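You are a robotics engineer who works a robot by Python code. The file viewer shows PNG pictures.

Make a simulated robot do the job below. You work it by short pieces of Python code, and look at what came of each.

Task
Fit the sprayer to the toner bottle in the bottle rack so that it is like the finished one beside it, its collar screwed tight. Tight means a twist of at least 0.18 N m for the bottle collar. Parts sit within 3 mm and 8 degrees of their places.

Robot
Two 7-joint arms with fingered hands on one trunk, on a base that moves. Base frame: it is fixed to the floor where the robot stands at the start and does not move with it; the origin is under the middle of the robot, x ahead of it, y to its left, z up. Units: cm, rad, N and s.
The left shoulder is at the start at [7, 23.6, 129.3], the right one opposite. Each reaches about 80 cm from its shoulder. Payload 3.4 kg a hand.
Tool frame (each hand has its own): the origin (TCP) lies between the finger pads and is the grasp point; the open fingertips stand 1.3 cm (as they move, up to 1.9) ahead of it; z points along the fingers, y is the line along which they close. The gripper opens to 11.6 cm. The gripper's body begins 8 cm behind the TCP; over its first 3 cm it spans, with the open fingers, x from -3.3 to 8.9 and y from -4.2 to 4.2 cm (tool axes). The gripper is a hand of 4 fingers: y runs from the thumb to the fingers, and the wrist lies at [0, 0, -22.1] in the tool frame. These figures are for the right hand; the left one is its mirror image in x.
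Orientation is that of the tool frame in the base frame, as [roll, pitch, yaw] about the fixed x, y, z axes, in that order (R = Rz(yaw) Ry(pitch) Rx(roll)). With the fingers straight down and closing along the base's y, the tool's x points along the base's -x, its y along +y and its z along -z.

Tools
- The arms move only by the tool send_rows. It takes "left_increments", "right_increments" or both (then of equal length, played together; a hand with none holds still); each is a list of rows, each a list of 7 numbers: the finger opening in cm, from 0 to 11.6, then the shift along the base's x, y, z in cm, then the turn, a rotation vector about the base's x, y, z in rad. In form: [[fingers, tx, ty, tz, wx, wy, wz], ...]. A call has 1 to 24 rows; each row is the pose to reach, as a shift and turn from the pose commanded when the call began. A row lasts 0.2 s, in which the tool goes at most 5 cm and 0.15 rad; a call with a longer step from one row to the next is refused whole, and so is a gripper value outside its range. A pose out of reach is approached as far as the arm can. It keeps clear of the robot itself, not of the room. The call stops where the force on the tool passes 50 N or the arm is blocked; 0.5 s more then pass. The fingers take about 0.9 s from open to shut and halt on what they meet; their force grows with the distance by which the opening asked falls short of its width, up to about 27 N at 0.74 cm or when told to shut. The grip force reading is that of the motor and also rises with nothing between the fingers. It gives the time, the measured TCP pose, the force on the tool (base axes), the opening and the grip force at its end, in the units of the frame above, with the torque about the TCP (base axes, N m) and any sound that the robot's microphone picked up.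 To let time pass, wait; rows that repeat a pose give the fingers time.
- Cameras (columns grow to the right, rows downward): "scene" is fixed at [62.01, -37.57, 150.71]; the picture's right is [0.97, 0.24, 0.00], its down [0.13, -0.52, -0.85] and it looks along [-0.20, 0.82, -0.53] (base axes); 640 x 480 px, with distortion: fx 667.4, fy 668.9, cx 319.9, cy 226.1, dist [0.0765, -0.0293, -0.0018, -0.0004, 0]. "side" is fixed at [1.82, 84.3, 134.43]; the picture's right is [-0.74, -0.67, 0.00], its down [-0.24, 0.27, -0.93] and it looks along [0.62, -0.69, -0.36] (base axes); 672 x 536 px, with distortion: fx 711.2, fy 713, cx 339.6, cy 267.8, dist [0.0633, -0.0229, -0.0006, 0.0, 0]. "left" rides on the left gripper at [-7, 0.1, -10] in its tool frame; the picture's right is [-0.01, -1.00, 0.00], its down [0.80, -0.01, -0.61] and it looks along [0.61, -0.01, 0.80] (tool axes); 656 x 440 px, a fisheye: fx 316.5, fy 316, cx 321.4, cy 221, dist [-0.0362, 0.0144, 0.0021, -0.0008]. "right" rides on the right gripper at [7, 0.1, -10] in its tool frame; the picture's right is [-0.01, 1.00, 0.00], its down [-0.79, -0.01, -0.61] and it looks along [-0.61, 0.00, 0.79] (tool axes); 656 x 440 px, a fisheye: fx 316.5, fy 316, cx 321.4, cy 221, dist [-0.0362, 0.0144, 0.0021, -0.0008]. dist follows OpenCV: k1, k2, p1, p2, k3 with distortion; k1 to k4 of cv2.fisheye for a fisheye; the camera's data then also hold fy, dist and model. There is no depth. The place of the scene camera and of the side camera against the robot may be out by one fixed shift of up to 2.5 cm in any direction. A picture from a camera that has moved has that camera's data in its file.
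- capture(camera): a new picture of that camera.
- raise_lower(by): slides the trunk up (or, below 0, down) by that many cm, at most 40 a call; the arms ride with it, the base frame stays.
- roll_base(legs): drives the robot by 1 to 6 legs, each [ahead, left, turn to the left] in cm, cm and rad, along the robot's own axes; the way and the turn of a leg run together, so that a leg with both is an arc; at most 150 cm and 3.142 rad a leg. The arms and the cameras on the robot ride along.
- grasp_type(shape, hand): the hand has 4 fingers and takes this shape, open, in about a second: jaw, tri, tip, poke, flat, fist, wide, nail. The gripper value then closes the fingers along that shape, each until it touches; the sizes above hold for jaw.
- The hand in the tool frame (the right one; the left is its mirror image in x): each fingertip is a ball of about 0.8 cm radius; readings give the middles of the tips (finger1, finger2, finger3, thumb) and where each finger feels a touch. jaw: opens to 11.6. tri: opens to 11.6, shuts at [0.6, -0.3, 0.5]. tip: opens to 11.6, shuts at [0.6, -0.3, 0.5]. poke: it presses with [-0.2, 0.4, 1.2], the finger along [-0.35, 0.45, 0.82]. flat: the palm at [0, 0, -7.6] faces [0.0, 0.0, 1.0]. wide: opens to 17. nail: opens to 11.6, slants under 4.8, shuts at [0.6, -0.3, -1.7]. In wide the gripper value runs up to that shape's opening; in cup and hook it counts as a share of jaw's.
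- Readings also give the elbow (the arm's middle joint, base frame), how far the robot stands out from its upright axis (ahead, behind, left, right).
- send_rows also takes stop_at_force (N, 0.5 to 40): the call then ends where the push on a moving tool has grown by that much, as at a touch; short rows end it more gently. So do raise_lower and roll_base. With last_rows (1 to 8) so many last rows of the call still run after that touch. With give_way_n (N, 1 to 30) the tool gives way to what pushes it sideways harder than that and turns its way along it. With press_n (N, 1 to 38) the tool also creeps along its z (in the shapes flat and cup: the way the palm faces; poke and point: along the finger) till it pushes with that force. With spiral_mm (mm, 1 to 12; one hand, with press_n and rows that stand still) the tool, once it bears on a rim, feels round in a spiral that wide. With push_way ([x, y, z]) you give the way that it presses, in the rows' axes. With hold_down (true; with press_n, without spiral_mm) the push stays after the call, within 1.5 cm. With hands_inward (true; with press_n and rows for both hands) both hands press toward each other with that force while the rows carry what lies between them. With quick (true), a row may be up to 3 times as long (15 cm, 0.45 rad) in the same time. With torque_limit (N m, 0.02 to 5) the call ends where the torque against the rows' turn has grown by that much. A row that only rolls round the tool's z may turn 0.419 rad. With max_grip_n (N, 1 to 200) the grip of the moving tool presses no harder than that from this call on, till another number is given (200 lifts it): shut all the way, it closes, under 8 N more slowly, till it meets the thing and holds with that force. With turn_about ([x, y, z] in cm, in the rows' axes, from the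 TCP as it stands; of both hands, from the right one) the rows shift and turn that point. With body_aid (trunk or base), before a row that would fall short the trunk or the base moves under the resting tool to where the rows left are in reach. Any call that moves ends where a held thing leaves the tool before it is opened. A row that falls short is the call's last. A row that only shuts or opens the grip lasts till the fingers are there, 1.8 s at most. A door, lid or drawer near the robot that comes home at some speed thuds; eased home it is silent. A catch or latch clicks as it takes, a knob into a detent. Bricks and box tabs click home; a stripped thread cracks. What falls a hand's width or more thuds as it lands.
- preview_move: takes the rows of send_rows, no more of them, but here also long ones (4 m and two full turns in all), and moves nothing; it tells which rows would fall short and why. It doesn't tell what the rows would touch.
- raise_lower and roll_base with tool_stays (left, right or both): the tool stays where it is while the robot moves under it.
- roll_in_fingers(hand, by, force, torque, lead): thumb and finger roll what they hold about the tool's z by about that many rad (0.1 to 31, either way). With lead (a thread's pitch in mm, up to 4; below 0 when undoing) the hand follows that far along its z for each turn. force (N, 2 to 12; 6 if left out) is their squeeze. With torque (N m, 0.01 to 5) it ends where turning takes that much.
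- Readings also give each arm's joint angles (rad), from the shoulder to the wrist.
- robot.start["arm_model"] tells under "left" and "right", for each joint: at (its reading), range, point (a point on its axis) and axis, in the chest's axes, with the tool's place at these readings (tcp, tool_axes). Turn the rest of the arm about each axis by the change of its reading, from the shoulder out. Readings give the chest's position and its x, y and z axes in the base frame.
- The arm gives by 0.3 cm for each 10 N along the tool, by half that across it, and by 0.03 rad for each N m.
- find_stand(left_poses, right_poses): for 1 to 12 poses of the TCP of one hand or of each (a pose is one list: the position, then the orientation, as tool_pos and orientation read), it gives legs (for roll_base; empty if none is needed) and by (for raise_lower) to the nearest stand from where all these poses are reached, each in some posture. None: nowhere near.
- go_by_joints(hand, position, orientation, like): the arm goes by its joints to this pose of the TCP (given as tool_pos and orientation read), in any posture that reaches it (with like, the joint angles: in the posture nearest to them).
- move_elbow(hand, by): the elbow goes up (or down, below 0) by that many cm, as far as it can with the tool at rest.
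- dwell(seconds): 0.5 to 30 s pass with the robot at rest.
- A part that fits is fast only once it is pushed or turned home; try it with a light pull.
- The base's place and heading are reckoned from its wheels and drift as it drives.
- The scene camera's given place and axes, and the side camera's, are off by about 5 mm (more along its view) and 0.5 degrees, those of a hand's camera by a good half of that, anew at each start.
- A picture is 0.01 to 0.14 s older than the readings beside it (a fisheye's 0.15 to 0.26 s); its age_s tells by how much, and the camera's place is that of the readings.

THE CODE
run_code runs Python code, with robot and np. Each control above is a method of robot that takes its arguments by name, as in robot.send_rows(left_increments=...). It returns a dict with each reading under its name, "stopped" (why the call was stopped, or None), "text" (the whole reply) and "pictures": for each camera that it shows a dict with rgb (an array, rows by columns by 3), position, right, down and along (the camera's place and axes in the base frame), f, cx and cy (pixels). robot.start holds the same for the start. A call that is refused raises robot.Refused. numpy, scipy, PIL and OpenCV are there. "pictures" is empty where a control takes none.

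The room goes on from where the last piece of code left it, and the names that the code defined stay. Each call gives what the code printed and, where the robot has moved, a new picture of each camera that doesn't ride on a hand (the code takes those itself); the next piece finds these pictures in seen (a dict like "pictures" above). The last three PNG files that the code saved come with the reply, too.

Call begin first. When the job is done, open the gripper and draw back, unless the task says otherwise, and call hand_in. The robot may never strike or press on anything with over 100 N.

Request:
begin()

```text
The code runs in /workdir/runs/start0.
clock: 0.0
left_tool_pos: [31.65, 36.26, 120.29]
left_orientation: [-3.141, 0.001, -3.138]
left_wrist_force: [-0.8, -0.3, -0.3]
left_wrist_torque: [0.0, -0.01, 0.02]
left_opening: 11.6
left_finger_force: 0.1
left_shape: jaw
left_fingertips: [[-1.92, 6.55, 0.48], [1.89, 6.53, 0.4], [1.85, -6.62, 0.53], [-1.93, -6.58, 0.51]]
left_joint angles: [0.778, 1.742, -0.346, 2.232, -1.194, 1.831, -0.951]
left_elbow: [6.16, 50.75, 134.15]
right_tool_pos: [34.26, 6.07, 131.87]
right_orientation: [-3.14, -0.002, -3.141]
right_wrist_force: [0.4, -0.4, 0.5]
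right_wrist_torque: [0.0, 0.02, -0.02]
right_opening: 11.58
right_finger_force: 0.1
right_shape: jaw
right_fingertips: [[1.94, 6.59, 0.53], [-1.89, 6.63, 0.46], [-1.9, -6.59, 0.51], [1.87, -6.65, 0.54]]
right_joint angles: [1.986, 0.033, -1.204, 1.452, 1.972, -1.967, 0.007]
right_elbow: [31.79, -21.92, 141.41]
trunk travel left (down, up): [-80.0, 14.0]
robot x, y, heading: [0.14, -0.12, -0.001]
stands out: [41.4, 26.3, 57.9, 29.6]
chest position: [0.31, 0.29, 129.35]
chest axes: [[1.0, 0.0, -0.0019], [0.0, 1.0, -0.0017], [0.0019, 0.0017, 1.0]]
at 0 s; pictures: scene, side
```

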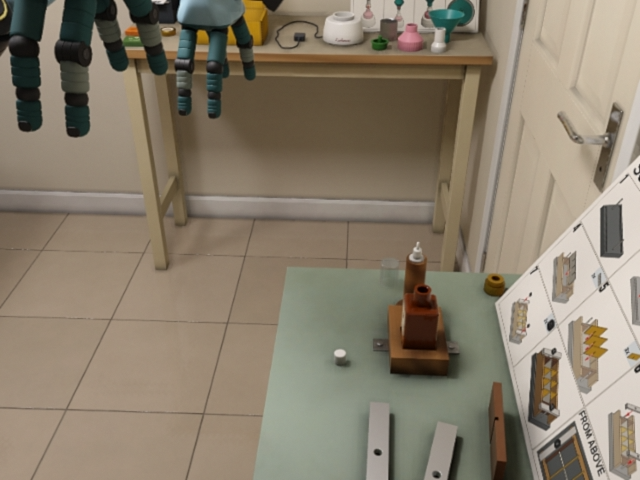

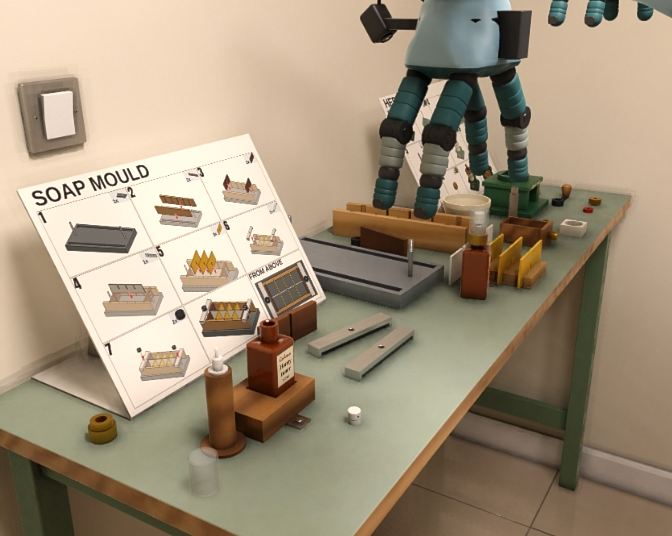

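```python
from PIL import Image
import cv2, os, json
print(os.getcwd())
print(robot.start.keys())
for k,v in robot.start['pictures'].items():
    print(k,{a:(b if a!='rgb' else b.shape) for a,b in v.items()})
print(robot.start['arm_model'])
def crop(p,box,s,name):
    im=Image.fromarray(p['rgb']).crop(box); im=im.resize((int(im.width*s),int(im.height*s)),Image.BICUBIC); im.save(name)
crop(robot.start['pictures']['scene'],(310,220,530,400),5,'a.png')
crop(robot.start['pictures']['side'],(70,290,390,510),3.5,'b.png')
crop(robot.start['pictures']['side'],(400,170,620,330),5,'c.png')
```

```text
/workdir/runs/start0
dict_keys(['stopped', 'text', 'clock', 'left_tool_pos', 'left_orientation', 'left_wrist_force', 'left_wrist_torque', 'left_opening', 'left_finger_force', 'left_shape', 'left_fingertips', 'left_joint angles', 'left_elbow', 'right_tool_pos', 'right_orientation', 'right_wrist_force', 'right_wrist_torque', 'right_opening', 'right_finger_force', 'right_shape', 'right_fingertips', 'right_joint angles', 'right_elbow', 'trunk travel left (down, up)', 'robot x, y, heading', 'stands out', 'chest position', 'chest axes', 'pictures', 'arm_model'])
scene {'position': array([ 62.01, -37.57, 150.71]), 'right': array([0.9718, 0.2357, 0.    ]), 'down': array([ 0.1258, -0.5187, -0.8457]), 'along': array([-0.1993,  0.8218, -0.5337]), 'f': 667.4, 'cx': 319.9, 'cy': 226.1, 'fy': 668.9, 'dist': array([ 0.0765, -0.0293, -0.0018, -0.0004,  0.    ]), 'model': 'radial', 'age_s': 0.025, 'rgb': (480, 640, 3)}
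right {'position': array([ 27.32,   6.  , 141.77]), 'right': array([ 0.0096,  1.    , -0.0018]), 'down': array([ 0.7964, -0.0065,  0.6048]), 'along': array([ 0.6047, -0.0073, -0.7964]), 'f': 316.5, 'cx': 321.4, 'cy': 221.0, 'fy': 316.0, 'dist': array([-0.0362,  0.0144,  0.0021, -0.0008]), 'model': 'fisheye', 'age_s': 0.234, 'rgb': (440, 656, 3)}
left {'position': array([ 38.61,  36.21, 130.56]), 'right': array([ 0.011 , -0.9999,  0.0028]), 'down': array([-0.7954, -0.0071,  0.6059]), 'along': array([-0.6059, -0.0089, -0.7955]), 'f': 316.5, 'cx': 321.4, 'cy': 221.0, 'fy': 316.0, 'dist': array([-0.0362,  0.0144,  0.0021, -0.0008]), 'model': 'fisheye', 'age_s': 0.165, 'rgb': (440, 656, 3)}
side {'position': array([  1.82,  84.3 , 134.43]), 'right': array([-0.7444, -0.6678,  0.    ]), 'down': array([-0.2434,  0.2713, -0.9312]), 'along': array([ 0.6218, -0.6932, -0.3644]), 'f': 711.2, 'cx': 339.6, 'cy': 267.8, 'fy': 713.0, 'dist': array([ 0.0633, -0.0229, -0.0006,  0.    ,  0.    ]), 'model': 'radial', 'age_s': 0.037, 'rgb': (536, 672, 3)}
{'left': {'at': [0.77929, 1.74236, -0.34592, 2.23193, -1.19433, 1.8312, -0.9512], 'range': [[-1.15192, 2.96706], [-0.40143, 2.56563], [-2.56563, 2.56563], [0.03491, 2.51327], [-2.86234, 2.86234], [-2.00713, 2.00713], [-3.00197, 3.00197]], 'point': [[6.75, 16.7, 0.05], [6.75, 23.39, 0.06], [5.76, 31.48, 1.07], [6.05, 50.5, 4.64], [15.01, 47.39, 8.2], [31.25, 35.84, 13.57], [31.27, 35.85, 8.07]], 'axis': [[0.0, -1.0, -0.0017], [0.7101, -0.0012, 0.7041], [0.1202, -0.9851, -0.1229], [0.4119, 0.1621, -0.8967], [-0.7867, 0.5598, -0.2602], [0.579, 0.8153, 0.0034], [-0.0042, -0.0011, 1.0]], 'slides': [False, False, False, False, False, False, False], 'tcp': [31.34, 35.87, -8.58], 'tool_axes': [[-1.0, -0.002, -0.0042], [-0.0021, 1.0, 0.0011], [0.0042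, 0.0011, -1.0]]}, 'right': {'at': [1.98671, 0.03351, -1.20375, 1.45229, 1.97152, -1.96664, 0.00785], 'range': [[-1.15192, 2.96706], [-0.40143, 2.56563], [-2.56563, 2.56563], [0.03491, 2.51327], [-2.86234, 2.86234], [-2.00713, 2.00713], [-3.00197, 3.00197]], 'point': [[6.75, -17.13, -0.01], [6.75, -23.82, -0.02], [14.24, -24.1, 3.31], [31.39, -22.08, 12.06], [33.96, -13.55, 16.86], [33.79, 5.48, 24.86], [33.8, 5.49, 19.36]], 'axis': [[0.0, -1.0, -0.0017], [0.4058, 0.0015, -0.9139], [0.9134, -0.0341, 0.4056], [-0.3898, -0.36, 0.8476], [-0.0082, 0.9217, 0.3877], [1.0, 0.0077, 0.0029], [0.0029, 0.0024, -1.0]], 'slides': [False, False, False, False, False, False, False], 'tcp': [33.85, 5.53, 2.72], 'tool_axes': [[-1.0, 0.0001, -0.0029], [0.0001, 1.0, 0.0024], [0.0029, 0.0024, -1.0]]}}
at 0 s; pictures: a.png, b.png, c.png
```

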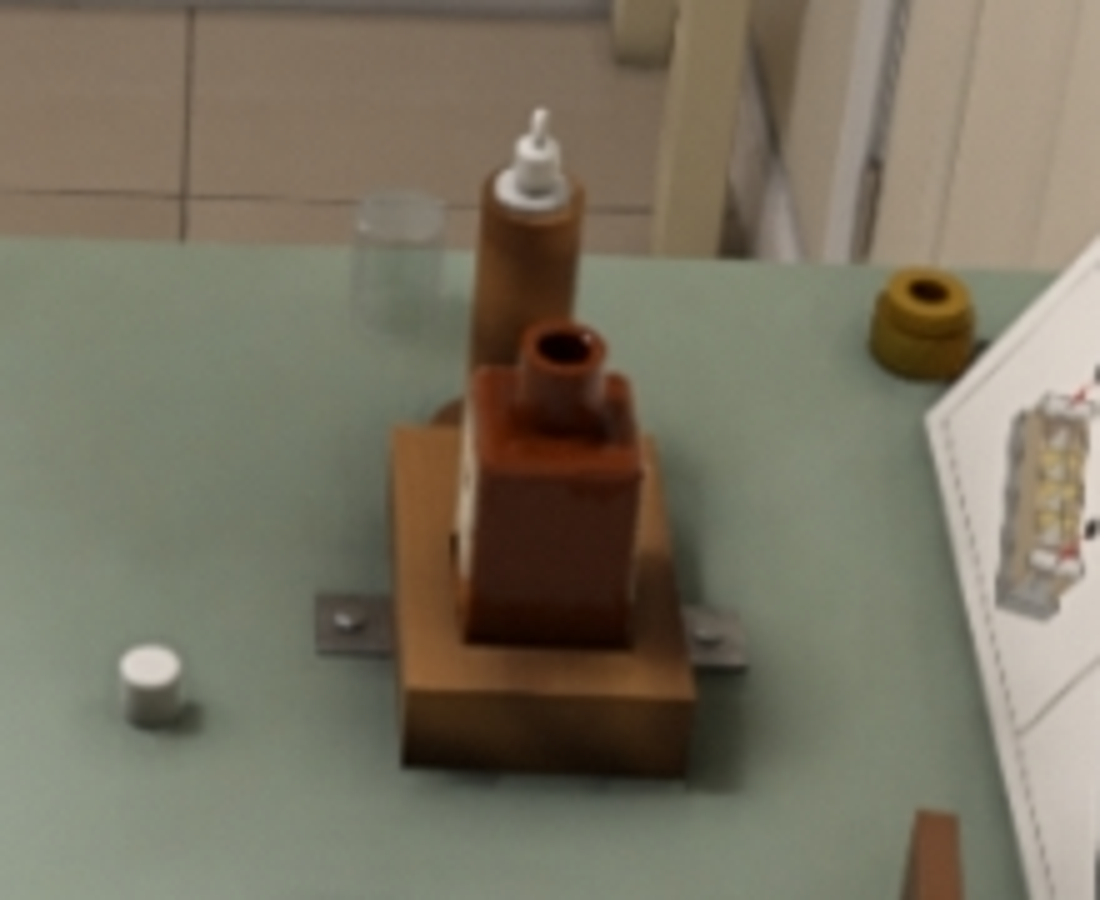

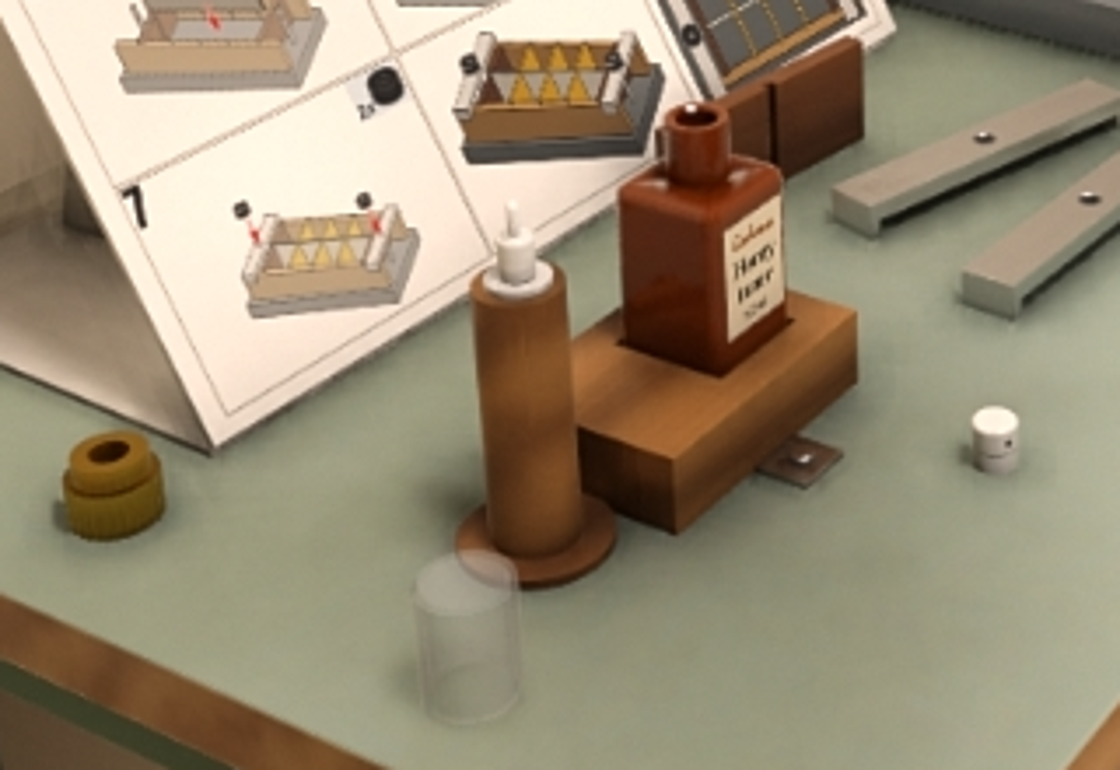

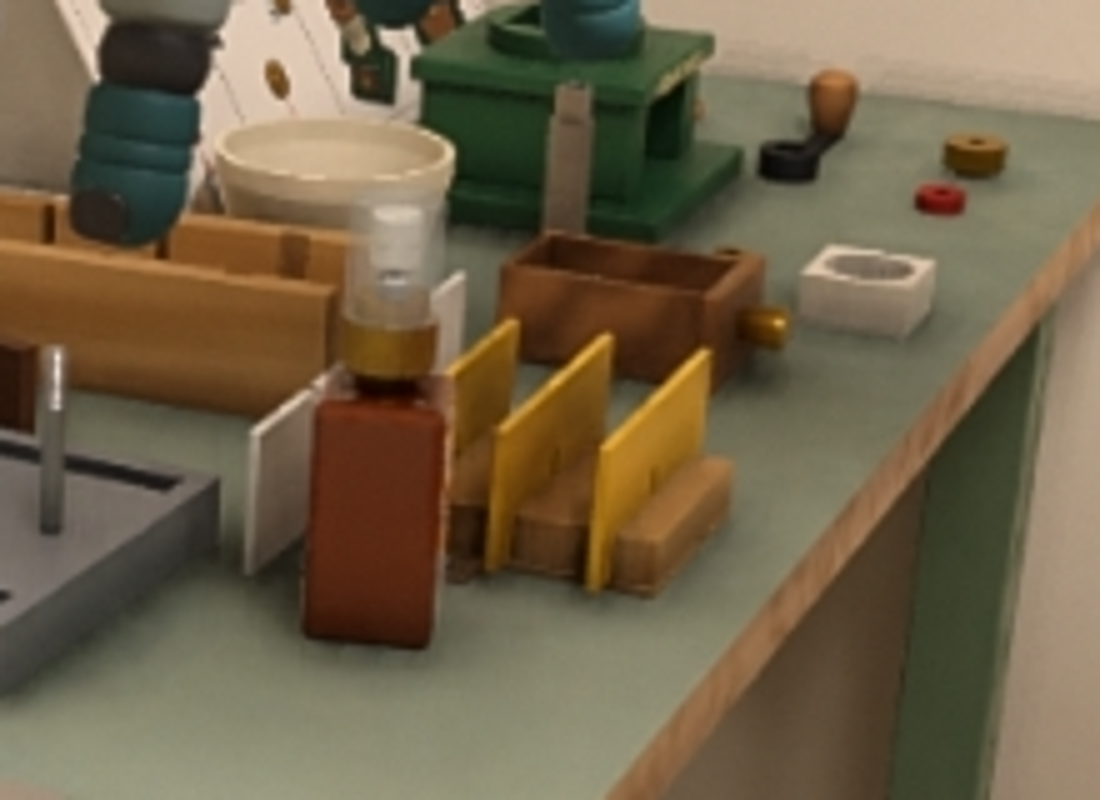

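```python
from scipy.spatial.transform import Rotation as Rot
np.set_printoptions(precision=3,suppress=True,linewidth=150)
def KD(p):
    return np.array([[p['f'],0,p['cx']],[0,p.get('fy',p['f']),p['cy']],[0,0,1.]]),np.array(p['dist'],float)
def ray(p,u,v):
    K,D=KD(p); pt=np.array([[[u,v]]],float)
    if p['model']=='fisheye': n=cv2.fisheye.undistortPoints(pt,K,D)[0,0]
    else: n=cv2.undistortPoints(pt,K,D)[0,0]
    d=n[0]*np.array(p['right'])+n[1]*np.array(p['down'])+np.array(p['along'])
    return np.array(p['position'],float),d/np.linalg.norm(d)
def proj(p,X):
    X=np.atleast_2d(np.array(X,float)); K,D=KD(p)
    R=np.array([p['right'],p['down'],p['along']]); c=(X-p['position'])@R.T
    if p['model']=='fisheye':
        r=np.hypot(c[:,0],c[:,1]); th=np.arctan2(r,c[:,2]); td=th*(1+D[0]*th**2+D[1]*th**4+D[2]*th**6+D[3]*th**8)
        s=td/np.maximum(r,1e-9)
        return np.c_[K[0,0]*c[:,0]*s+K[0,2],K[1,1]*c[:,1]*s+K[1,2]]
    return cv2.projectPoints(c,np.zeros(3),np.zeros(3),K,D)[0][:,0]
def tri(obs):
    A=np.zeros((3,3));b=np.zeros(3);rs=[]
    for p,u,v in obs:
        o,d=ray(p,u,v); M=np.eye(3)-np.outer(d,d); A+=M;b+=M@o; rs.append((o,M))
    X=np.linalg.solve(A,b); return X,np.array([np.linalg.norm(M@(X-o)) for o,M in rs])
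def onz(p,u,v,z):
    o,d=ray(p,u,v); return o+d*(z-o[2])/d[2]
S0=robot.start['pictures']['scene'];D0=robot.start['pictures']['side']
def sa(x,y): return (S0,310+x/5-.4,220+y/5-.4)
def sb(x,y): return (D0,70+x/3.5-.36,290+y/3.5-.36)
for n,a,b in [('stem',(541,112),(513,203)),('neck',(564,347),(697,116)),('collar',(926,290),(108,451)),('head',(151,666),(996,420)),('cap',(400,215),(467,582)),('screw',(348,620),(803,459)),('rackc',(393,428),(674,458)),('rackc2',(402,690),(857,308))]:
    print(n,*tri([sa(*a),sb(*b)]))
Image.fromarray(robot.start['pictures']['right']['rgb']).save('a.png')
Image.fromarray(robot.start['pictures']['left']['rgb']).save('b.png')
```

```text
stem [57.049 42.323 98.46 ] [0.203 0.203]
neck [58.839 33.008 97.451] [0.251 0.251]
collar [68.767 50.335 88.49 ] [0.177 0.177]
head [48.907 28.868 87.826] [0.242 0.242]
cap [52.612 48.231 90.05 ] [0.186 0.186]
screw [53.611 33.467 86.458] [0.241 0.241]
rackc [53.899 38.981 89.082] [0.235 0.235]
rackc2 [55.859 28.289 89.134] [0.344 0.344]
at 0 s; pictures: a.png, b.png
```

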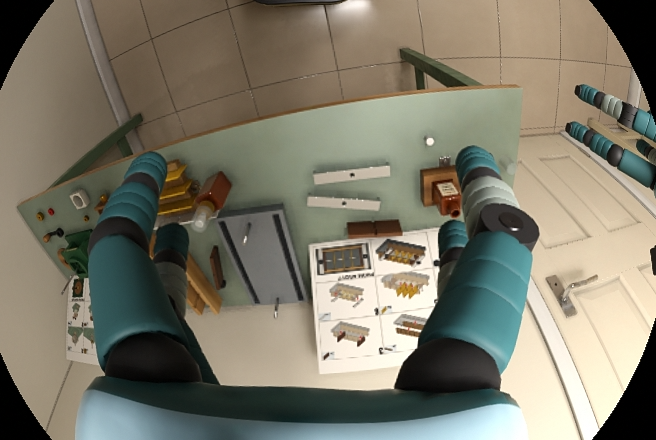

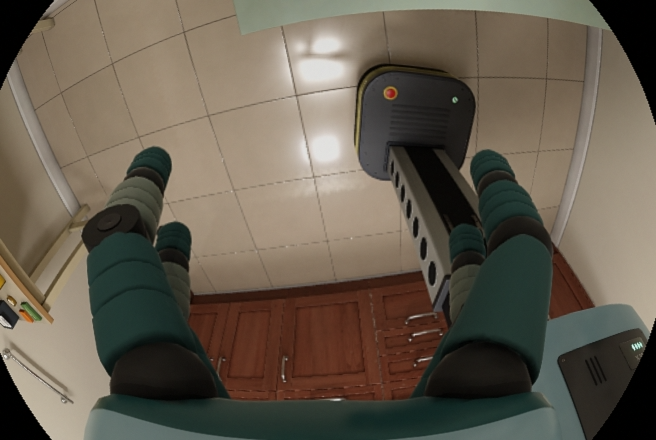

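```python
R0=robot.start['pictures']['right'];L0=robot.start['pictures']['left']
for n,p,u,v in [('corner',S0,287,267),('edge',S0,254,478),('edge far',S0,520,274),('side edge',D0,362,530),('side edge2',D0,632,196),('fin base',D0,474,298),('board',D0,131,419),('board2',D0,326,298),('Rcorner',R0,521,86),('Rhead',R0,430,141)]:
    print(n,onz(p,u,v,86.2))
print('fin top',tri([(D0,479,211),(R0,200,225)]))
print('board top',tri([(D0,17,188),(S0,640,156)]))
for n,p,u,v in [('leg',R0,405,50),('leg2',R0,421,90),('base',R0,300,5),('base',L0,400,65),('base',L0,355,120),('base',L0,475,100),('base',L0,400,183)]:
    print(n,onz(p,u,v,0),onz(p,u,v,20))
crop(R0,(120,120,320,270),5,'a.png')
```

```text
corner [35.618 48.216 86.2  ]
edge [43.226  8.387 86.2  ]
edge far [72.785 55.286 86.2  ]
side edge [36.722 42.183 86.2  ]
side edge2 [ 62.736 -91.775  86.2  ]
fin base [ 58.099 -12.171  86.2  ]
board [69.566 46.293 86.2  ]
board2 [76.549  4.409 86.2  ]
Rcorner [35.962 45.648 86.2  ]
Rhead [49.975 26.96  86.2  ]
fin top (array([ 60.27 , -15.969,  99.852]), array([0.341, 0.341]))
board top (array([ 83.719,  48.712, 112.13 ]), array([0.499, 0.499]))
leg [40.388 42.496  0.   ] [38.544 37.347 20.   ]
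leg2 [59.009 51.583  0.   ] [54.539 45.153 20.   ]
base [20.877 -3.188  0.   ] [21.786 -1.892 20.   ]
base [20.258  3.304  0.   ] [23.069  8.344 20.   ]
base [-5.799 20.847  0.   ] [ 1.004 23.201 20.   ]
base [  8.729 -34.007   0.   ] [ 13.306 -23.251  20.   ]
base [-37.144  -3.353   0.   ] [-25.539   2.708  20.   ]
at 0 s; pictures: a.png
```

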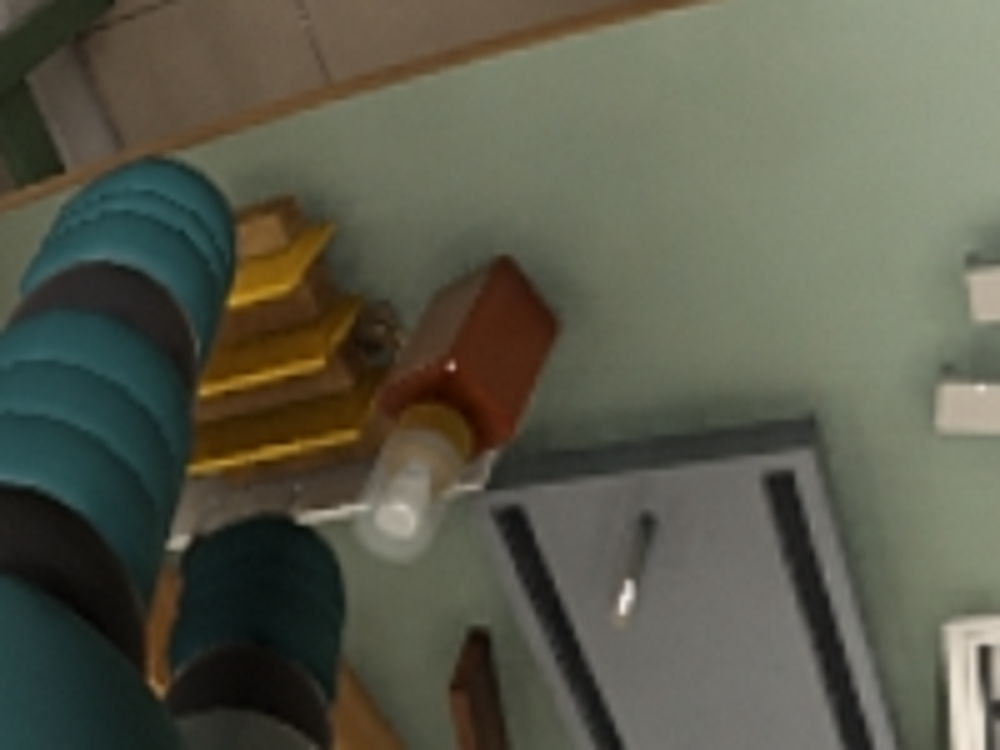

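```python
last=dict(robot.start)
def upd(r):
    for k,v in r.items():
        if k!='pictures': last[k]=v
    return r
def pose(h): return np.array(last[h+'_tool_pos'],float),Rot.from_euler('xyz',last[h+'_orientation'])
RD=Rot.from_matrix(np.diag([-1.,1,-1]))
def ori(yaw=0,pitch=0,roll=0):
    # degrees; pitch>0 tips the fingers toward +x (before yaw)
    return Rot.from_euler('z',yaw,degrees=True)*Rot.from_euler('y',-pitch,degrees=True)*Rot.from_euler('x',roll,degrees=True)*RD
grip={'left':11.6,'right':11.6}
def show(h,r=None):
    print(h,'pos',last[h+'_tool_pos'],'ori',last[h+'_orientation'],'F',last[h+'_wrist_force'],'T',last[h+'_wrist_torque'],'open',last[h+'_opening'],'gf',last[h+'_finger_force'],'stop',last['stopped'])
def rows_to(h,P=None,R=None,g=None,step=4.0,astep=0.13,d=None):
    p,r=pose(h)
    dp=(np.array(P,float)-p) if P is not None else np.zeros(3)
    if d is not None: dp=np.array(d,float)
    w=(R*r.inv()).as_rotvec() if R is not None else np.zeros(3)
    n=int(max(1,np.ceil(np.linalg.norm(dp)/step),np.ceil(np.linalg.norm(w)/astep)))
    g=grip[h] if g is None else g
    return dp,w,n,g
def send(h,rows,**kw):
    rows=[[float(x) for x in r] for r in rows]
    r=upd(robot.send_rows(**{h+'_increments':rows},**kw)); grip[h]=rows[-1][0]; return r
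def move(h,P=None,R=None,g=None,step=4.0,astep=0.13,d=None,v=True,**kw):
    dp,w,n,g=rows_to(h,P,R,g,step,astep,d)
    k=int(np.ceil(n/24)); m=int(np.ceil(n/k))
    for j in range(k):
        r=send(h,[[g,*(dp/k*(i+1)/m),*(w/k*(i+1)/m)] for i in range(m)],**kw)
        if r['stopped']: break
    if v: show(h)
    return r
def prev(h,P=None,R=None,n=8):
    dp,w,_,g=rows_to(h,P,R)
    return robot.preview_move(**{h+'_increments':[[float(x) for x in [g,*(dp*(i+1)/n),*(w*(i+1)/n)]] for i in range(n)]})['text']
def cap(c,name=None):
    r=robot.capture(camera=c); p=r['pictures'][c]
    if name: Image.fromarray(p['rgb']).save(name)
    return p
print(prev('right',[47,-15,108],ori(0,25)))
```

```text
every row is in reach
right fingertips at the last pose, as now bent (base frame): [[45.5, -8.6, 106.8], [48.9, -8.6, 108.4], [48.9, -21.8, 108.4], [45.5, -21.8, 106.8]]
at 0 s; pictures: scene, side
```

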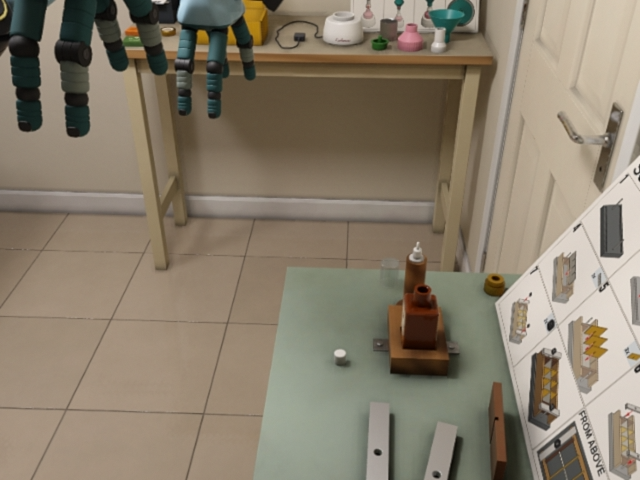

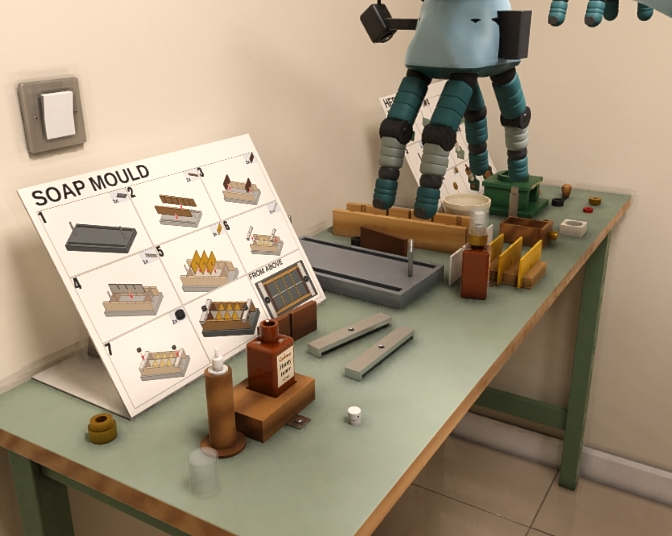

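```python
move('right',[47,-15,108],ori(0,25))
F1=cap('right','a.png')
move('right',[54,-15.5,104],ori(0,35))
F2=cap('right','b.png')
u,v=proj(F2,[60,-15.5,96])[0]; crop(F2,(int(u-80),int(v-90),int(u+80),int(v+90)),5,'c.png')
```

```text
right pos [46.69, -15.28, 108.18] ori [-3.14, 0.436, 3.138] F [0.8, -0.6, 0.2] T [-0.03, -0.01, -0.01] open 11.58 gf 0.1 stop None
right pos [54.22, -15.46, 104.05] ori [3.136, 0.61, -3.139] F [-0.5, -0.2, -0.2] T [-0.01, 0.0, 0.01] open 11.58 gf 0.2 stop None
at 5 s; pictures: scene, side, a.png, b.png, c.png
```

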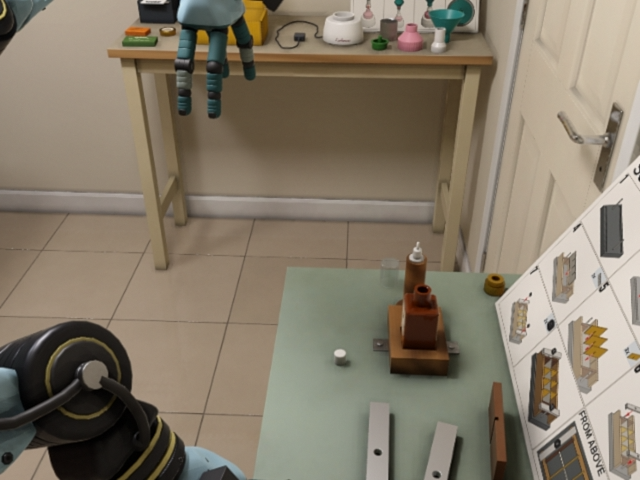

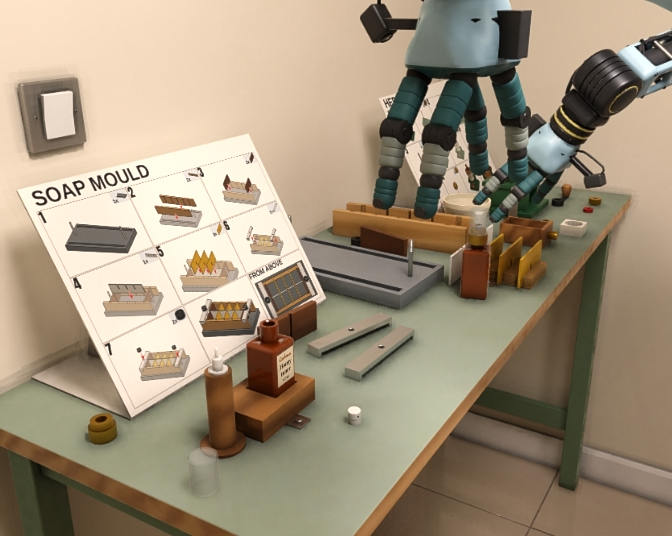

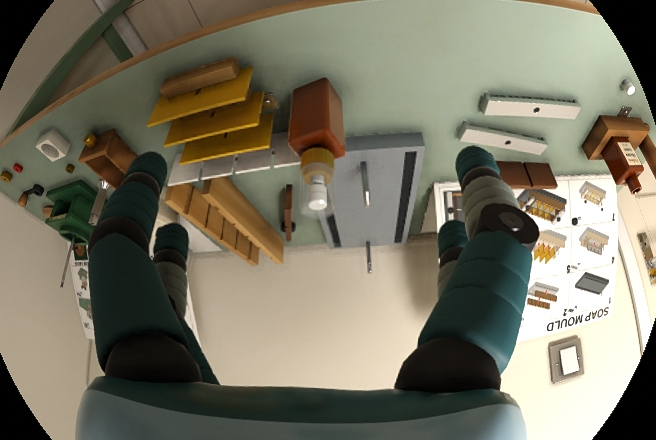

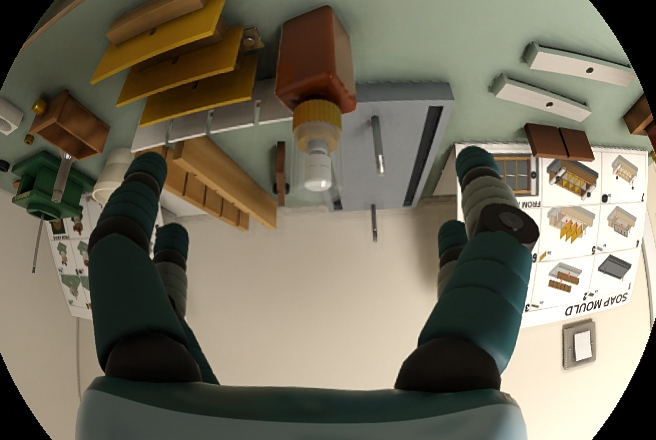

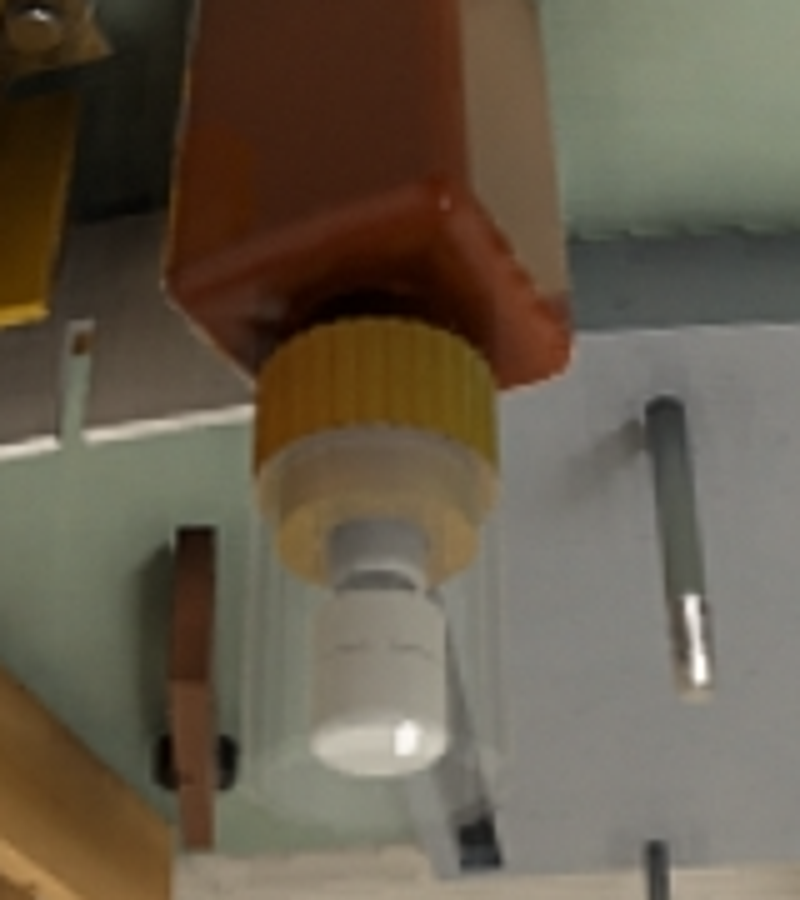

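```python
FT=tri([(F1,318,205),(F2,318,184)]);print(FT)
move('right',[52,-17,110],ori(0,20))
print(prev('right',[59,-22,106],ori(80,15)))
print(prev('right',[62,-8,106],ori(-110,15)))
```

```text
(array([ 58.91 , -15.803, 100.667]), array([0.032, 0.032]))
right pos [52.03, -16.88, 109.81] ori [-3.136, 0.353, -3.138] F [-0.4, -0.4, 0.3] T [0.03, 0.0, 0.01] open 11.58 gf 0.0 stop None
every row is in reach
right fingertips at the last pose, as now bent (base frame): [[52.2, -22.6, 105.1], [52.9, -19.0, 106.0], [65.9, -21.3, 106.0], [65.2, -25.0, 105.0]]
right hand would fall short: row 8 (row 8: the arm is stretched; short by 1.7 cm and 0.227 rad; no clear posture reaches the last pose from here; it does with the base 10.0 cm ahead and 0.0 to the left; it does with the tool turned by [0.489, -0.175, 0.0] rad about the base axes; with body_aid the robot looks for a place from which the rows are in reach)
right fingertips at the last pose, as now bent (base frame): [[68.8, -8.8, 105.1], [67.5, -12.2, 106.0], [55.2, -7.7, 106.0], [56.4, -4.2, 105.0]]
at 6 s; pictures: scene, side
```

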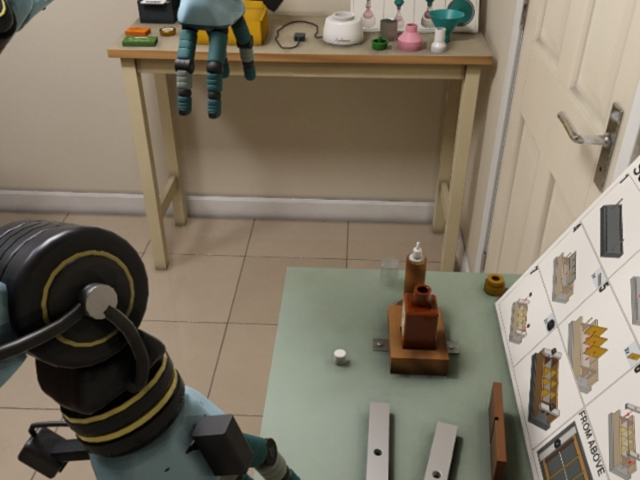

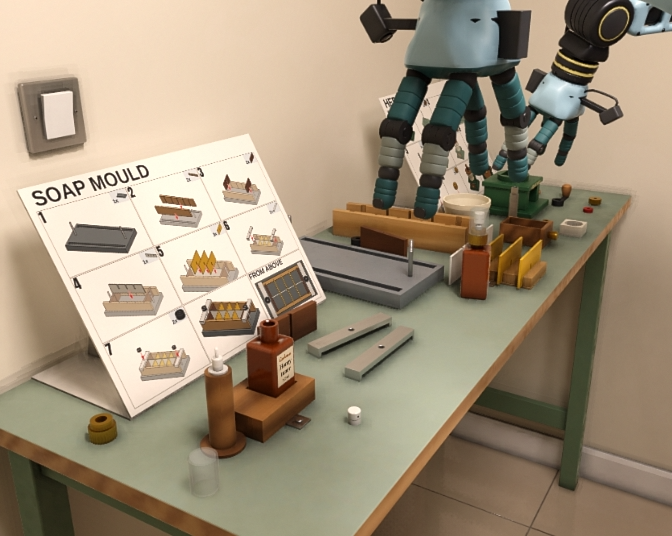

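```python
def zoom(p,X,w,name,s=None,rot=True,h=None):
    u,v=proj(p,X)[0]; h=h or w; s=s or 900/(2*max(w,h))
    box=(int(round(u-w)),int(round(v-h)),int(round(u-w))+2*w,int(round(v-h))+2*h)
    im=Image.fromarray(p['rgb']).crop(box); im=im.resize((int(im.width*s),int(im.height*s)),Image.BICUBIC)
    im.save(name); print(name,'box',box,'s',s); return box,s
move('right',[56,-20,111],ori(80,15))
move('right',[58,-21,106],ori(80,20))
F3=cap('right','a.png'); zoom(F3,[59,-15.8,96],90,'b.png')
print(prev('right',[61,-19,107],ori(130,10)))
```

```text
right pos [56.14, -20.08, 110.99] ori [3.134, 0.265, -1.753] F [-0.3, 0.1, -0.6] T [-0.02, 0.03, 0.02] open 11.58 gf 0.1 stop None
right pos [58.15, -21.05, 106.12] ori [-3.138, 0.346, -1.738] F [0.9, -0.5, -0.4] T [-0.03, 0.01, -0.03] open 11.58 gf 0.0 stop None
b.png box (233, 47, 413, 227) s 5.0
right hand would fall short: row 5, 6, 7, 8 (row 5: joint 7 at its end (1 is at the shoulder); short by 0.3 cm and 0.07 rad; another posture of the arm reaches the last pose; with body_aid the robot looks for a place from which the rows are in reach)
right fingertips at the last pose, as now bent (base frame): [[56.8, -24.6, 106.1], [54.4, -21.7, 106.7], [64.5, -13.3, 106.8], [66.9, -16.1, 106.1]]
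at 9 s; pictures: scene, side, a.png, b.png
```

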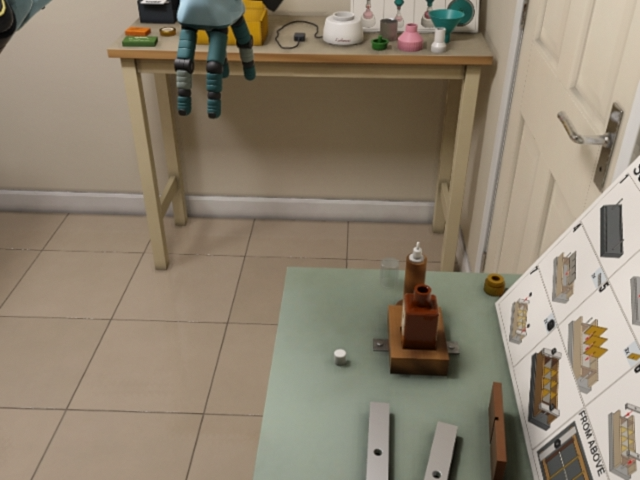

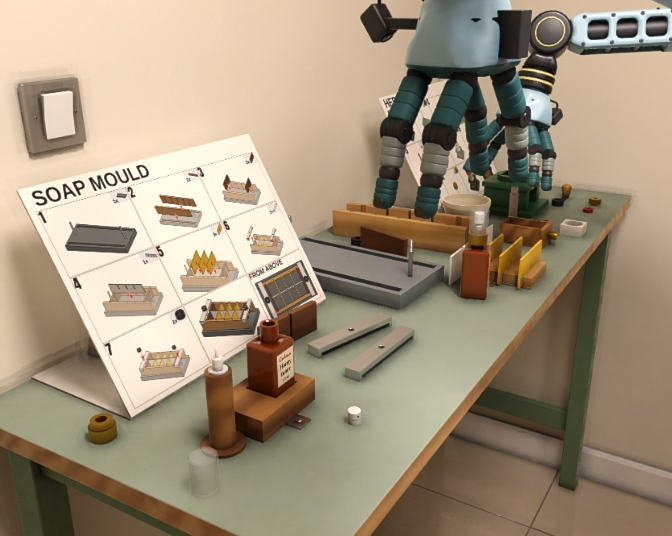

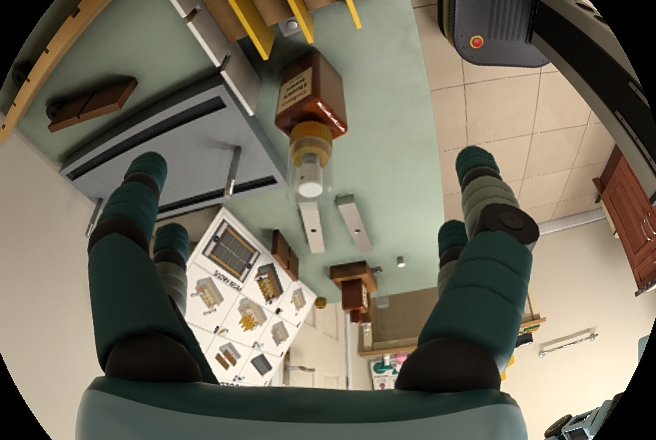

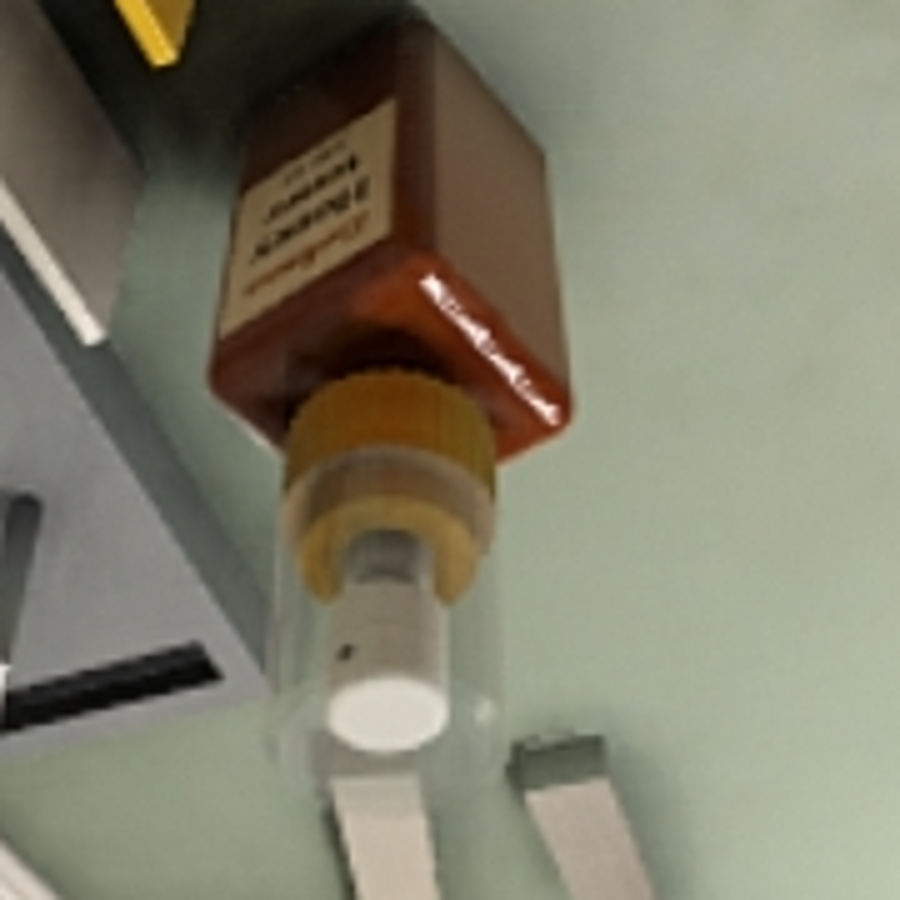

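```python
move('right',[52,-20,114],ori(60,15))
move('right',[34,-16,118],ori(0,10))
def P6(P,R): return [float(x) for x in [*P,*R.as_euler('xyz')]]
pts=[[49,29,87],[59,33,97],[59,33,112],[57,42,97],[57,42,112],[52.6,48.2,88],[68.8,50.3,87]]
r=robot.find_stand(left_poses=[P6(p,ori(180)) for p in pts]); print(r['text'])
print(last['left_joint angles'],last['right_joint angles'])
zoom(F3,[25,0,10],110,'a.png')
```

```text
right pos [51.63, -19.97, 113.98] ori [-3.142, 0.261, -2.098] F [0.3, -0.3, -0.9] T [0.0, 0.01, 0.0] open 11.58 gf 0.1 stop None
right pos [34.17, -15.97, 117.84] ori [-3.134, 0.179, -3.139] F [0.0, 0.6, -0.1] T [0.01, 0.03, -0.02] open 11.58 gf 0.1 stop None
legs: [[22.5, 15.0, 0.0]]
by: 0.0
[0.808, 1.737, -0.382, 2.231, -1.203, 1.833, -0.955] [2.028, 1.007, -1.614, 2.403, 1.81, -1.595, -0.178]
a.png box (324, -116, 544, 104) s 4.090909090909091
at 13 s; pictures: scene, side, a.png
```

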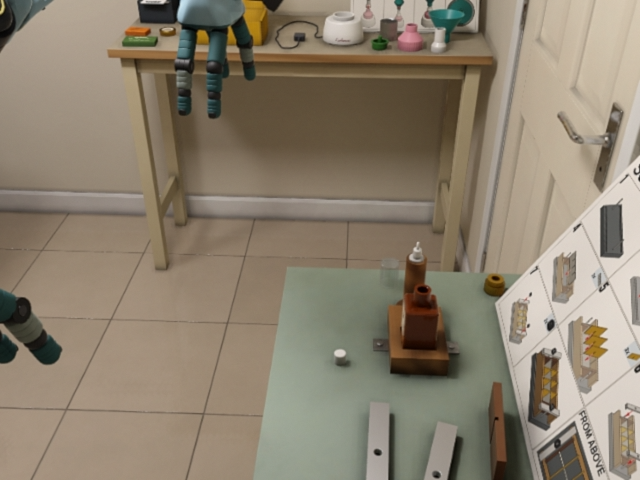

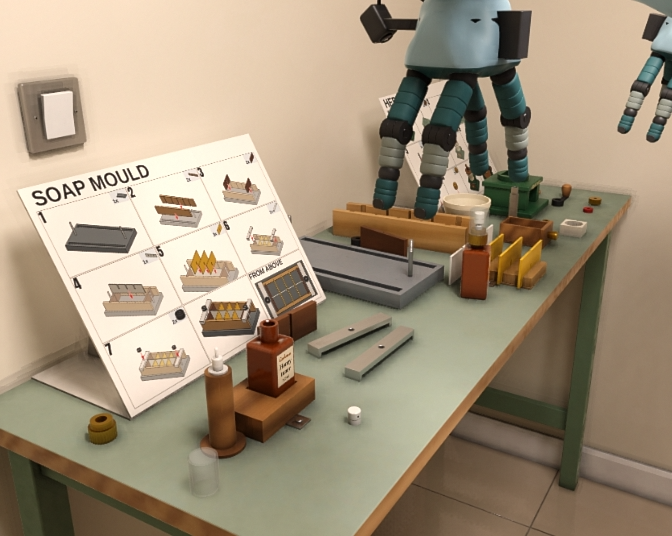

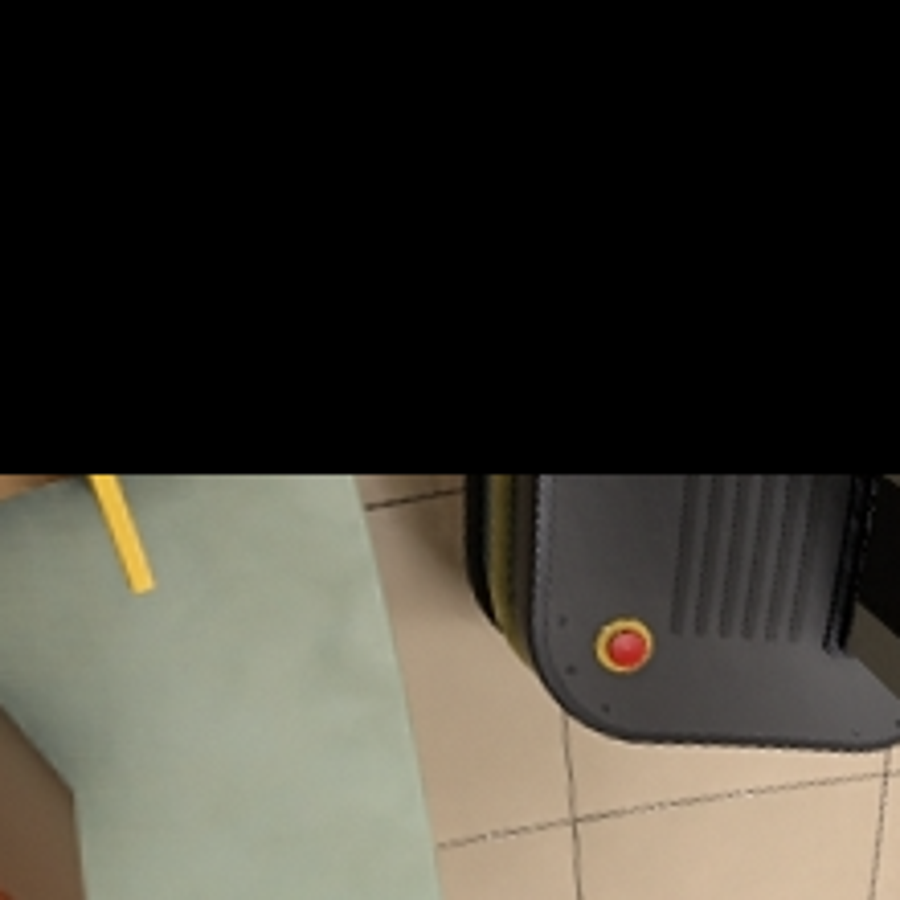

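```python
r=upd(robot.roll_base(legs=[[21,10,0]])); print(r['text'])
Lp=cap('left','a.png'); Rp=cap('right','b.png')
```

```text
clock: 16.0
left_tool_pos: [53.3, 46.58, 120.52]
left_orientation: [-3.138, 0.002, -3.134]
left_wrist_force: [-0.3, 0.2, 1.2]
left_wrist_torque: [0.0, 0.01, 0.0]
left_opening: 11.6
left_finger_force: 0.1
left_shape: jaw
left_fingertips: [[-1.92, 6.55, 0.48], [1.89, 6.53, 0.4], [1.85, -6.62, 0.53], [-1.93, -6.58, 0.51]]
left_joint angles: [0.81, 1.737, -0.382, 2.232, -1.203, 1.831, -0.955]
left_elbow: [27.93, 61.02, 133.68]
right_tool_pos: [55.97, -5.44, 117.92]
right_orientation: [-3.136, 0.178, -3.132]
right_wrist_force: [-0.3, -0.3, -0.4]
right_wrist_torque: [-0.01, 0.01, 0.03]
right_opening: 11.58
right_finger_force: 0.1
right_shape: jaw
right_fingertips: [[1.94, 6.59, 0.53], [-1.89, 6.63, 0.46], [-1.9, -6.59, 0.51], [1.87, -6.65, 0.54]]
right_joint angles: [2.028, 1.005, -1.613, 2.402, 1.813, -1.595, -0.18]
right_elbow: [44.24, -34.88, 136.67]
trunk travel left (down, up): [-80.2, 13.8]
robot x, y, heading: [21.6, 10.01, 0.002]
stands out: [41.3, 26.3, 57.8, 51.3]
chest position: [21.8, 10.14, 129.46]
chest axes: [[1.0, 0.0054, -0.0007], [-0.0054, 1.0, -0.0003], [0.0007, 0.0003, 1.0]]
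at 16 s; pictures: scene, side, a.png, b.png
```

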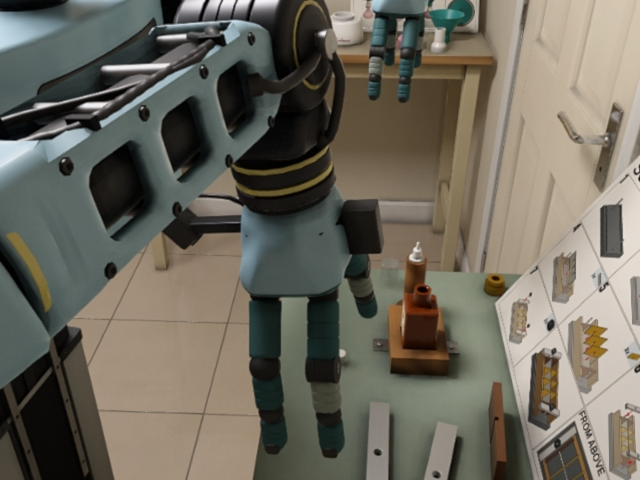

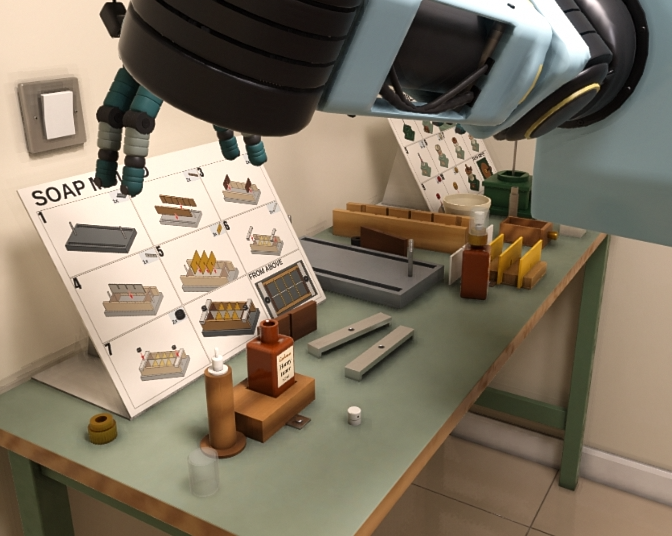

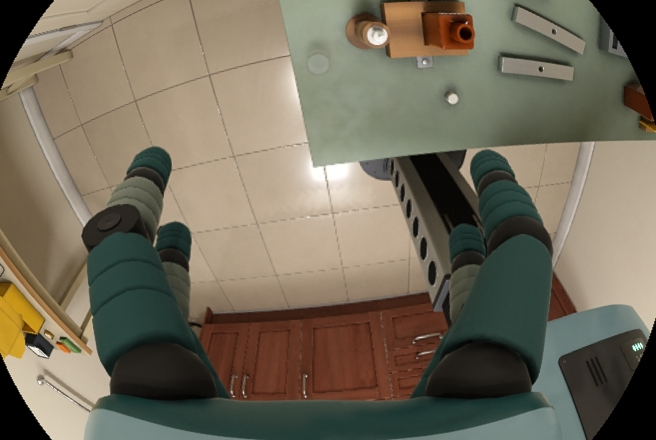

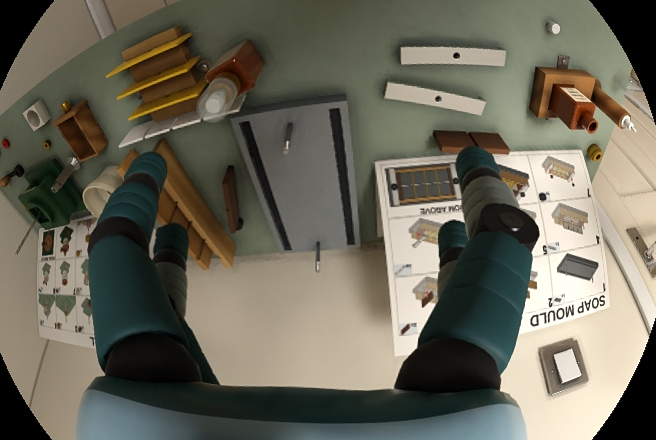

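```python
r=upd(robot.grasp_type(shape='tip',hand='left')); print(last['left_fingertips'],last['left_opening'])
ims=[]
for g in [6,3,1.2]:
    send('left',[[g,0,0,0,0,0,0]]*2); print(g,last['left_fingertips'],last['left_opening'],last['left_finger_force'])
    p=cap('left'); ims.append(p['rgb'])
Image.fromarray(np.vstack([ims[0],ims[2]])).save('a.png')
```

```text
[[-1.92, 6.55, 0.48], [1.89, 6.53, 0.4], [1.85, -6.62, 0.53], [-1.93, -6.58, 0.51]] 11.6
6 [[-1.88, 3.76, 0.37], [1.9, 3.75, 0.4], [1.9, -3.8, 0.45], [-1.94, -3.85, 0.49]] 5.91 0.1
3 [[-1.93, 2.26, 0.51], [1.92, 2.17, 0.46], [1.93, -2.31, 0.49], [-1.93, -2.31, 0.47]] 2.98 0.0
1.2 [[-1.9, 1.29, 0.49], [1.94, 1.31, 0.39], [1.86, -1.29, 0.4], [-1.88, -1.36, 0.39]] 1.22 0.1
at 22 s; pictures: scene, side, a.png
```

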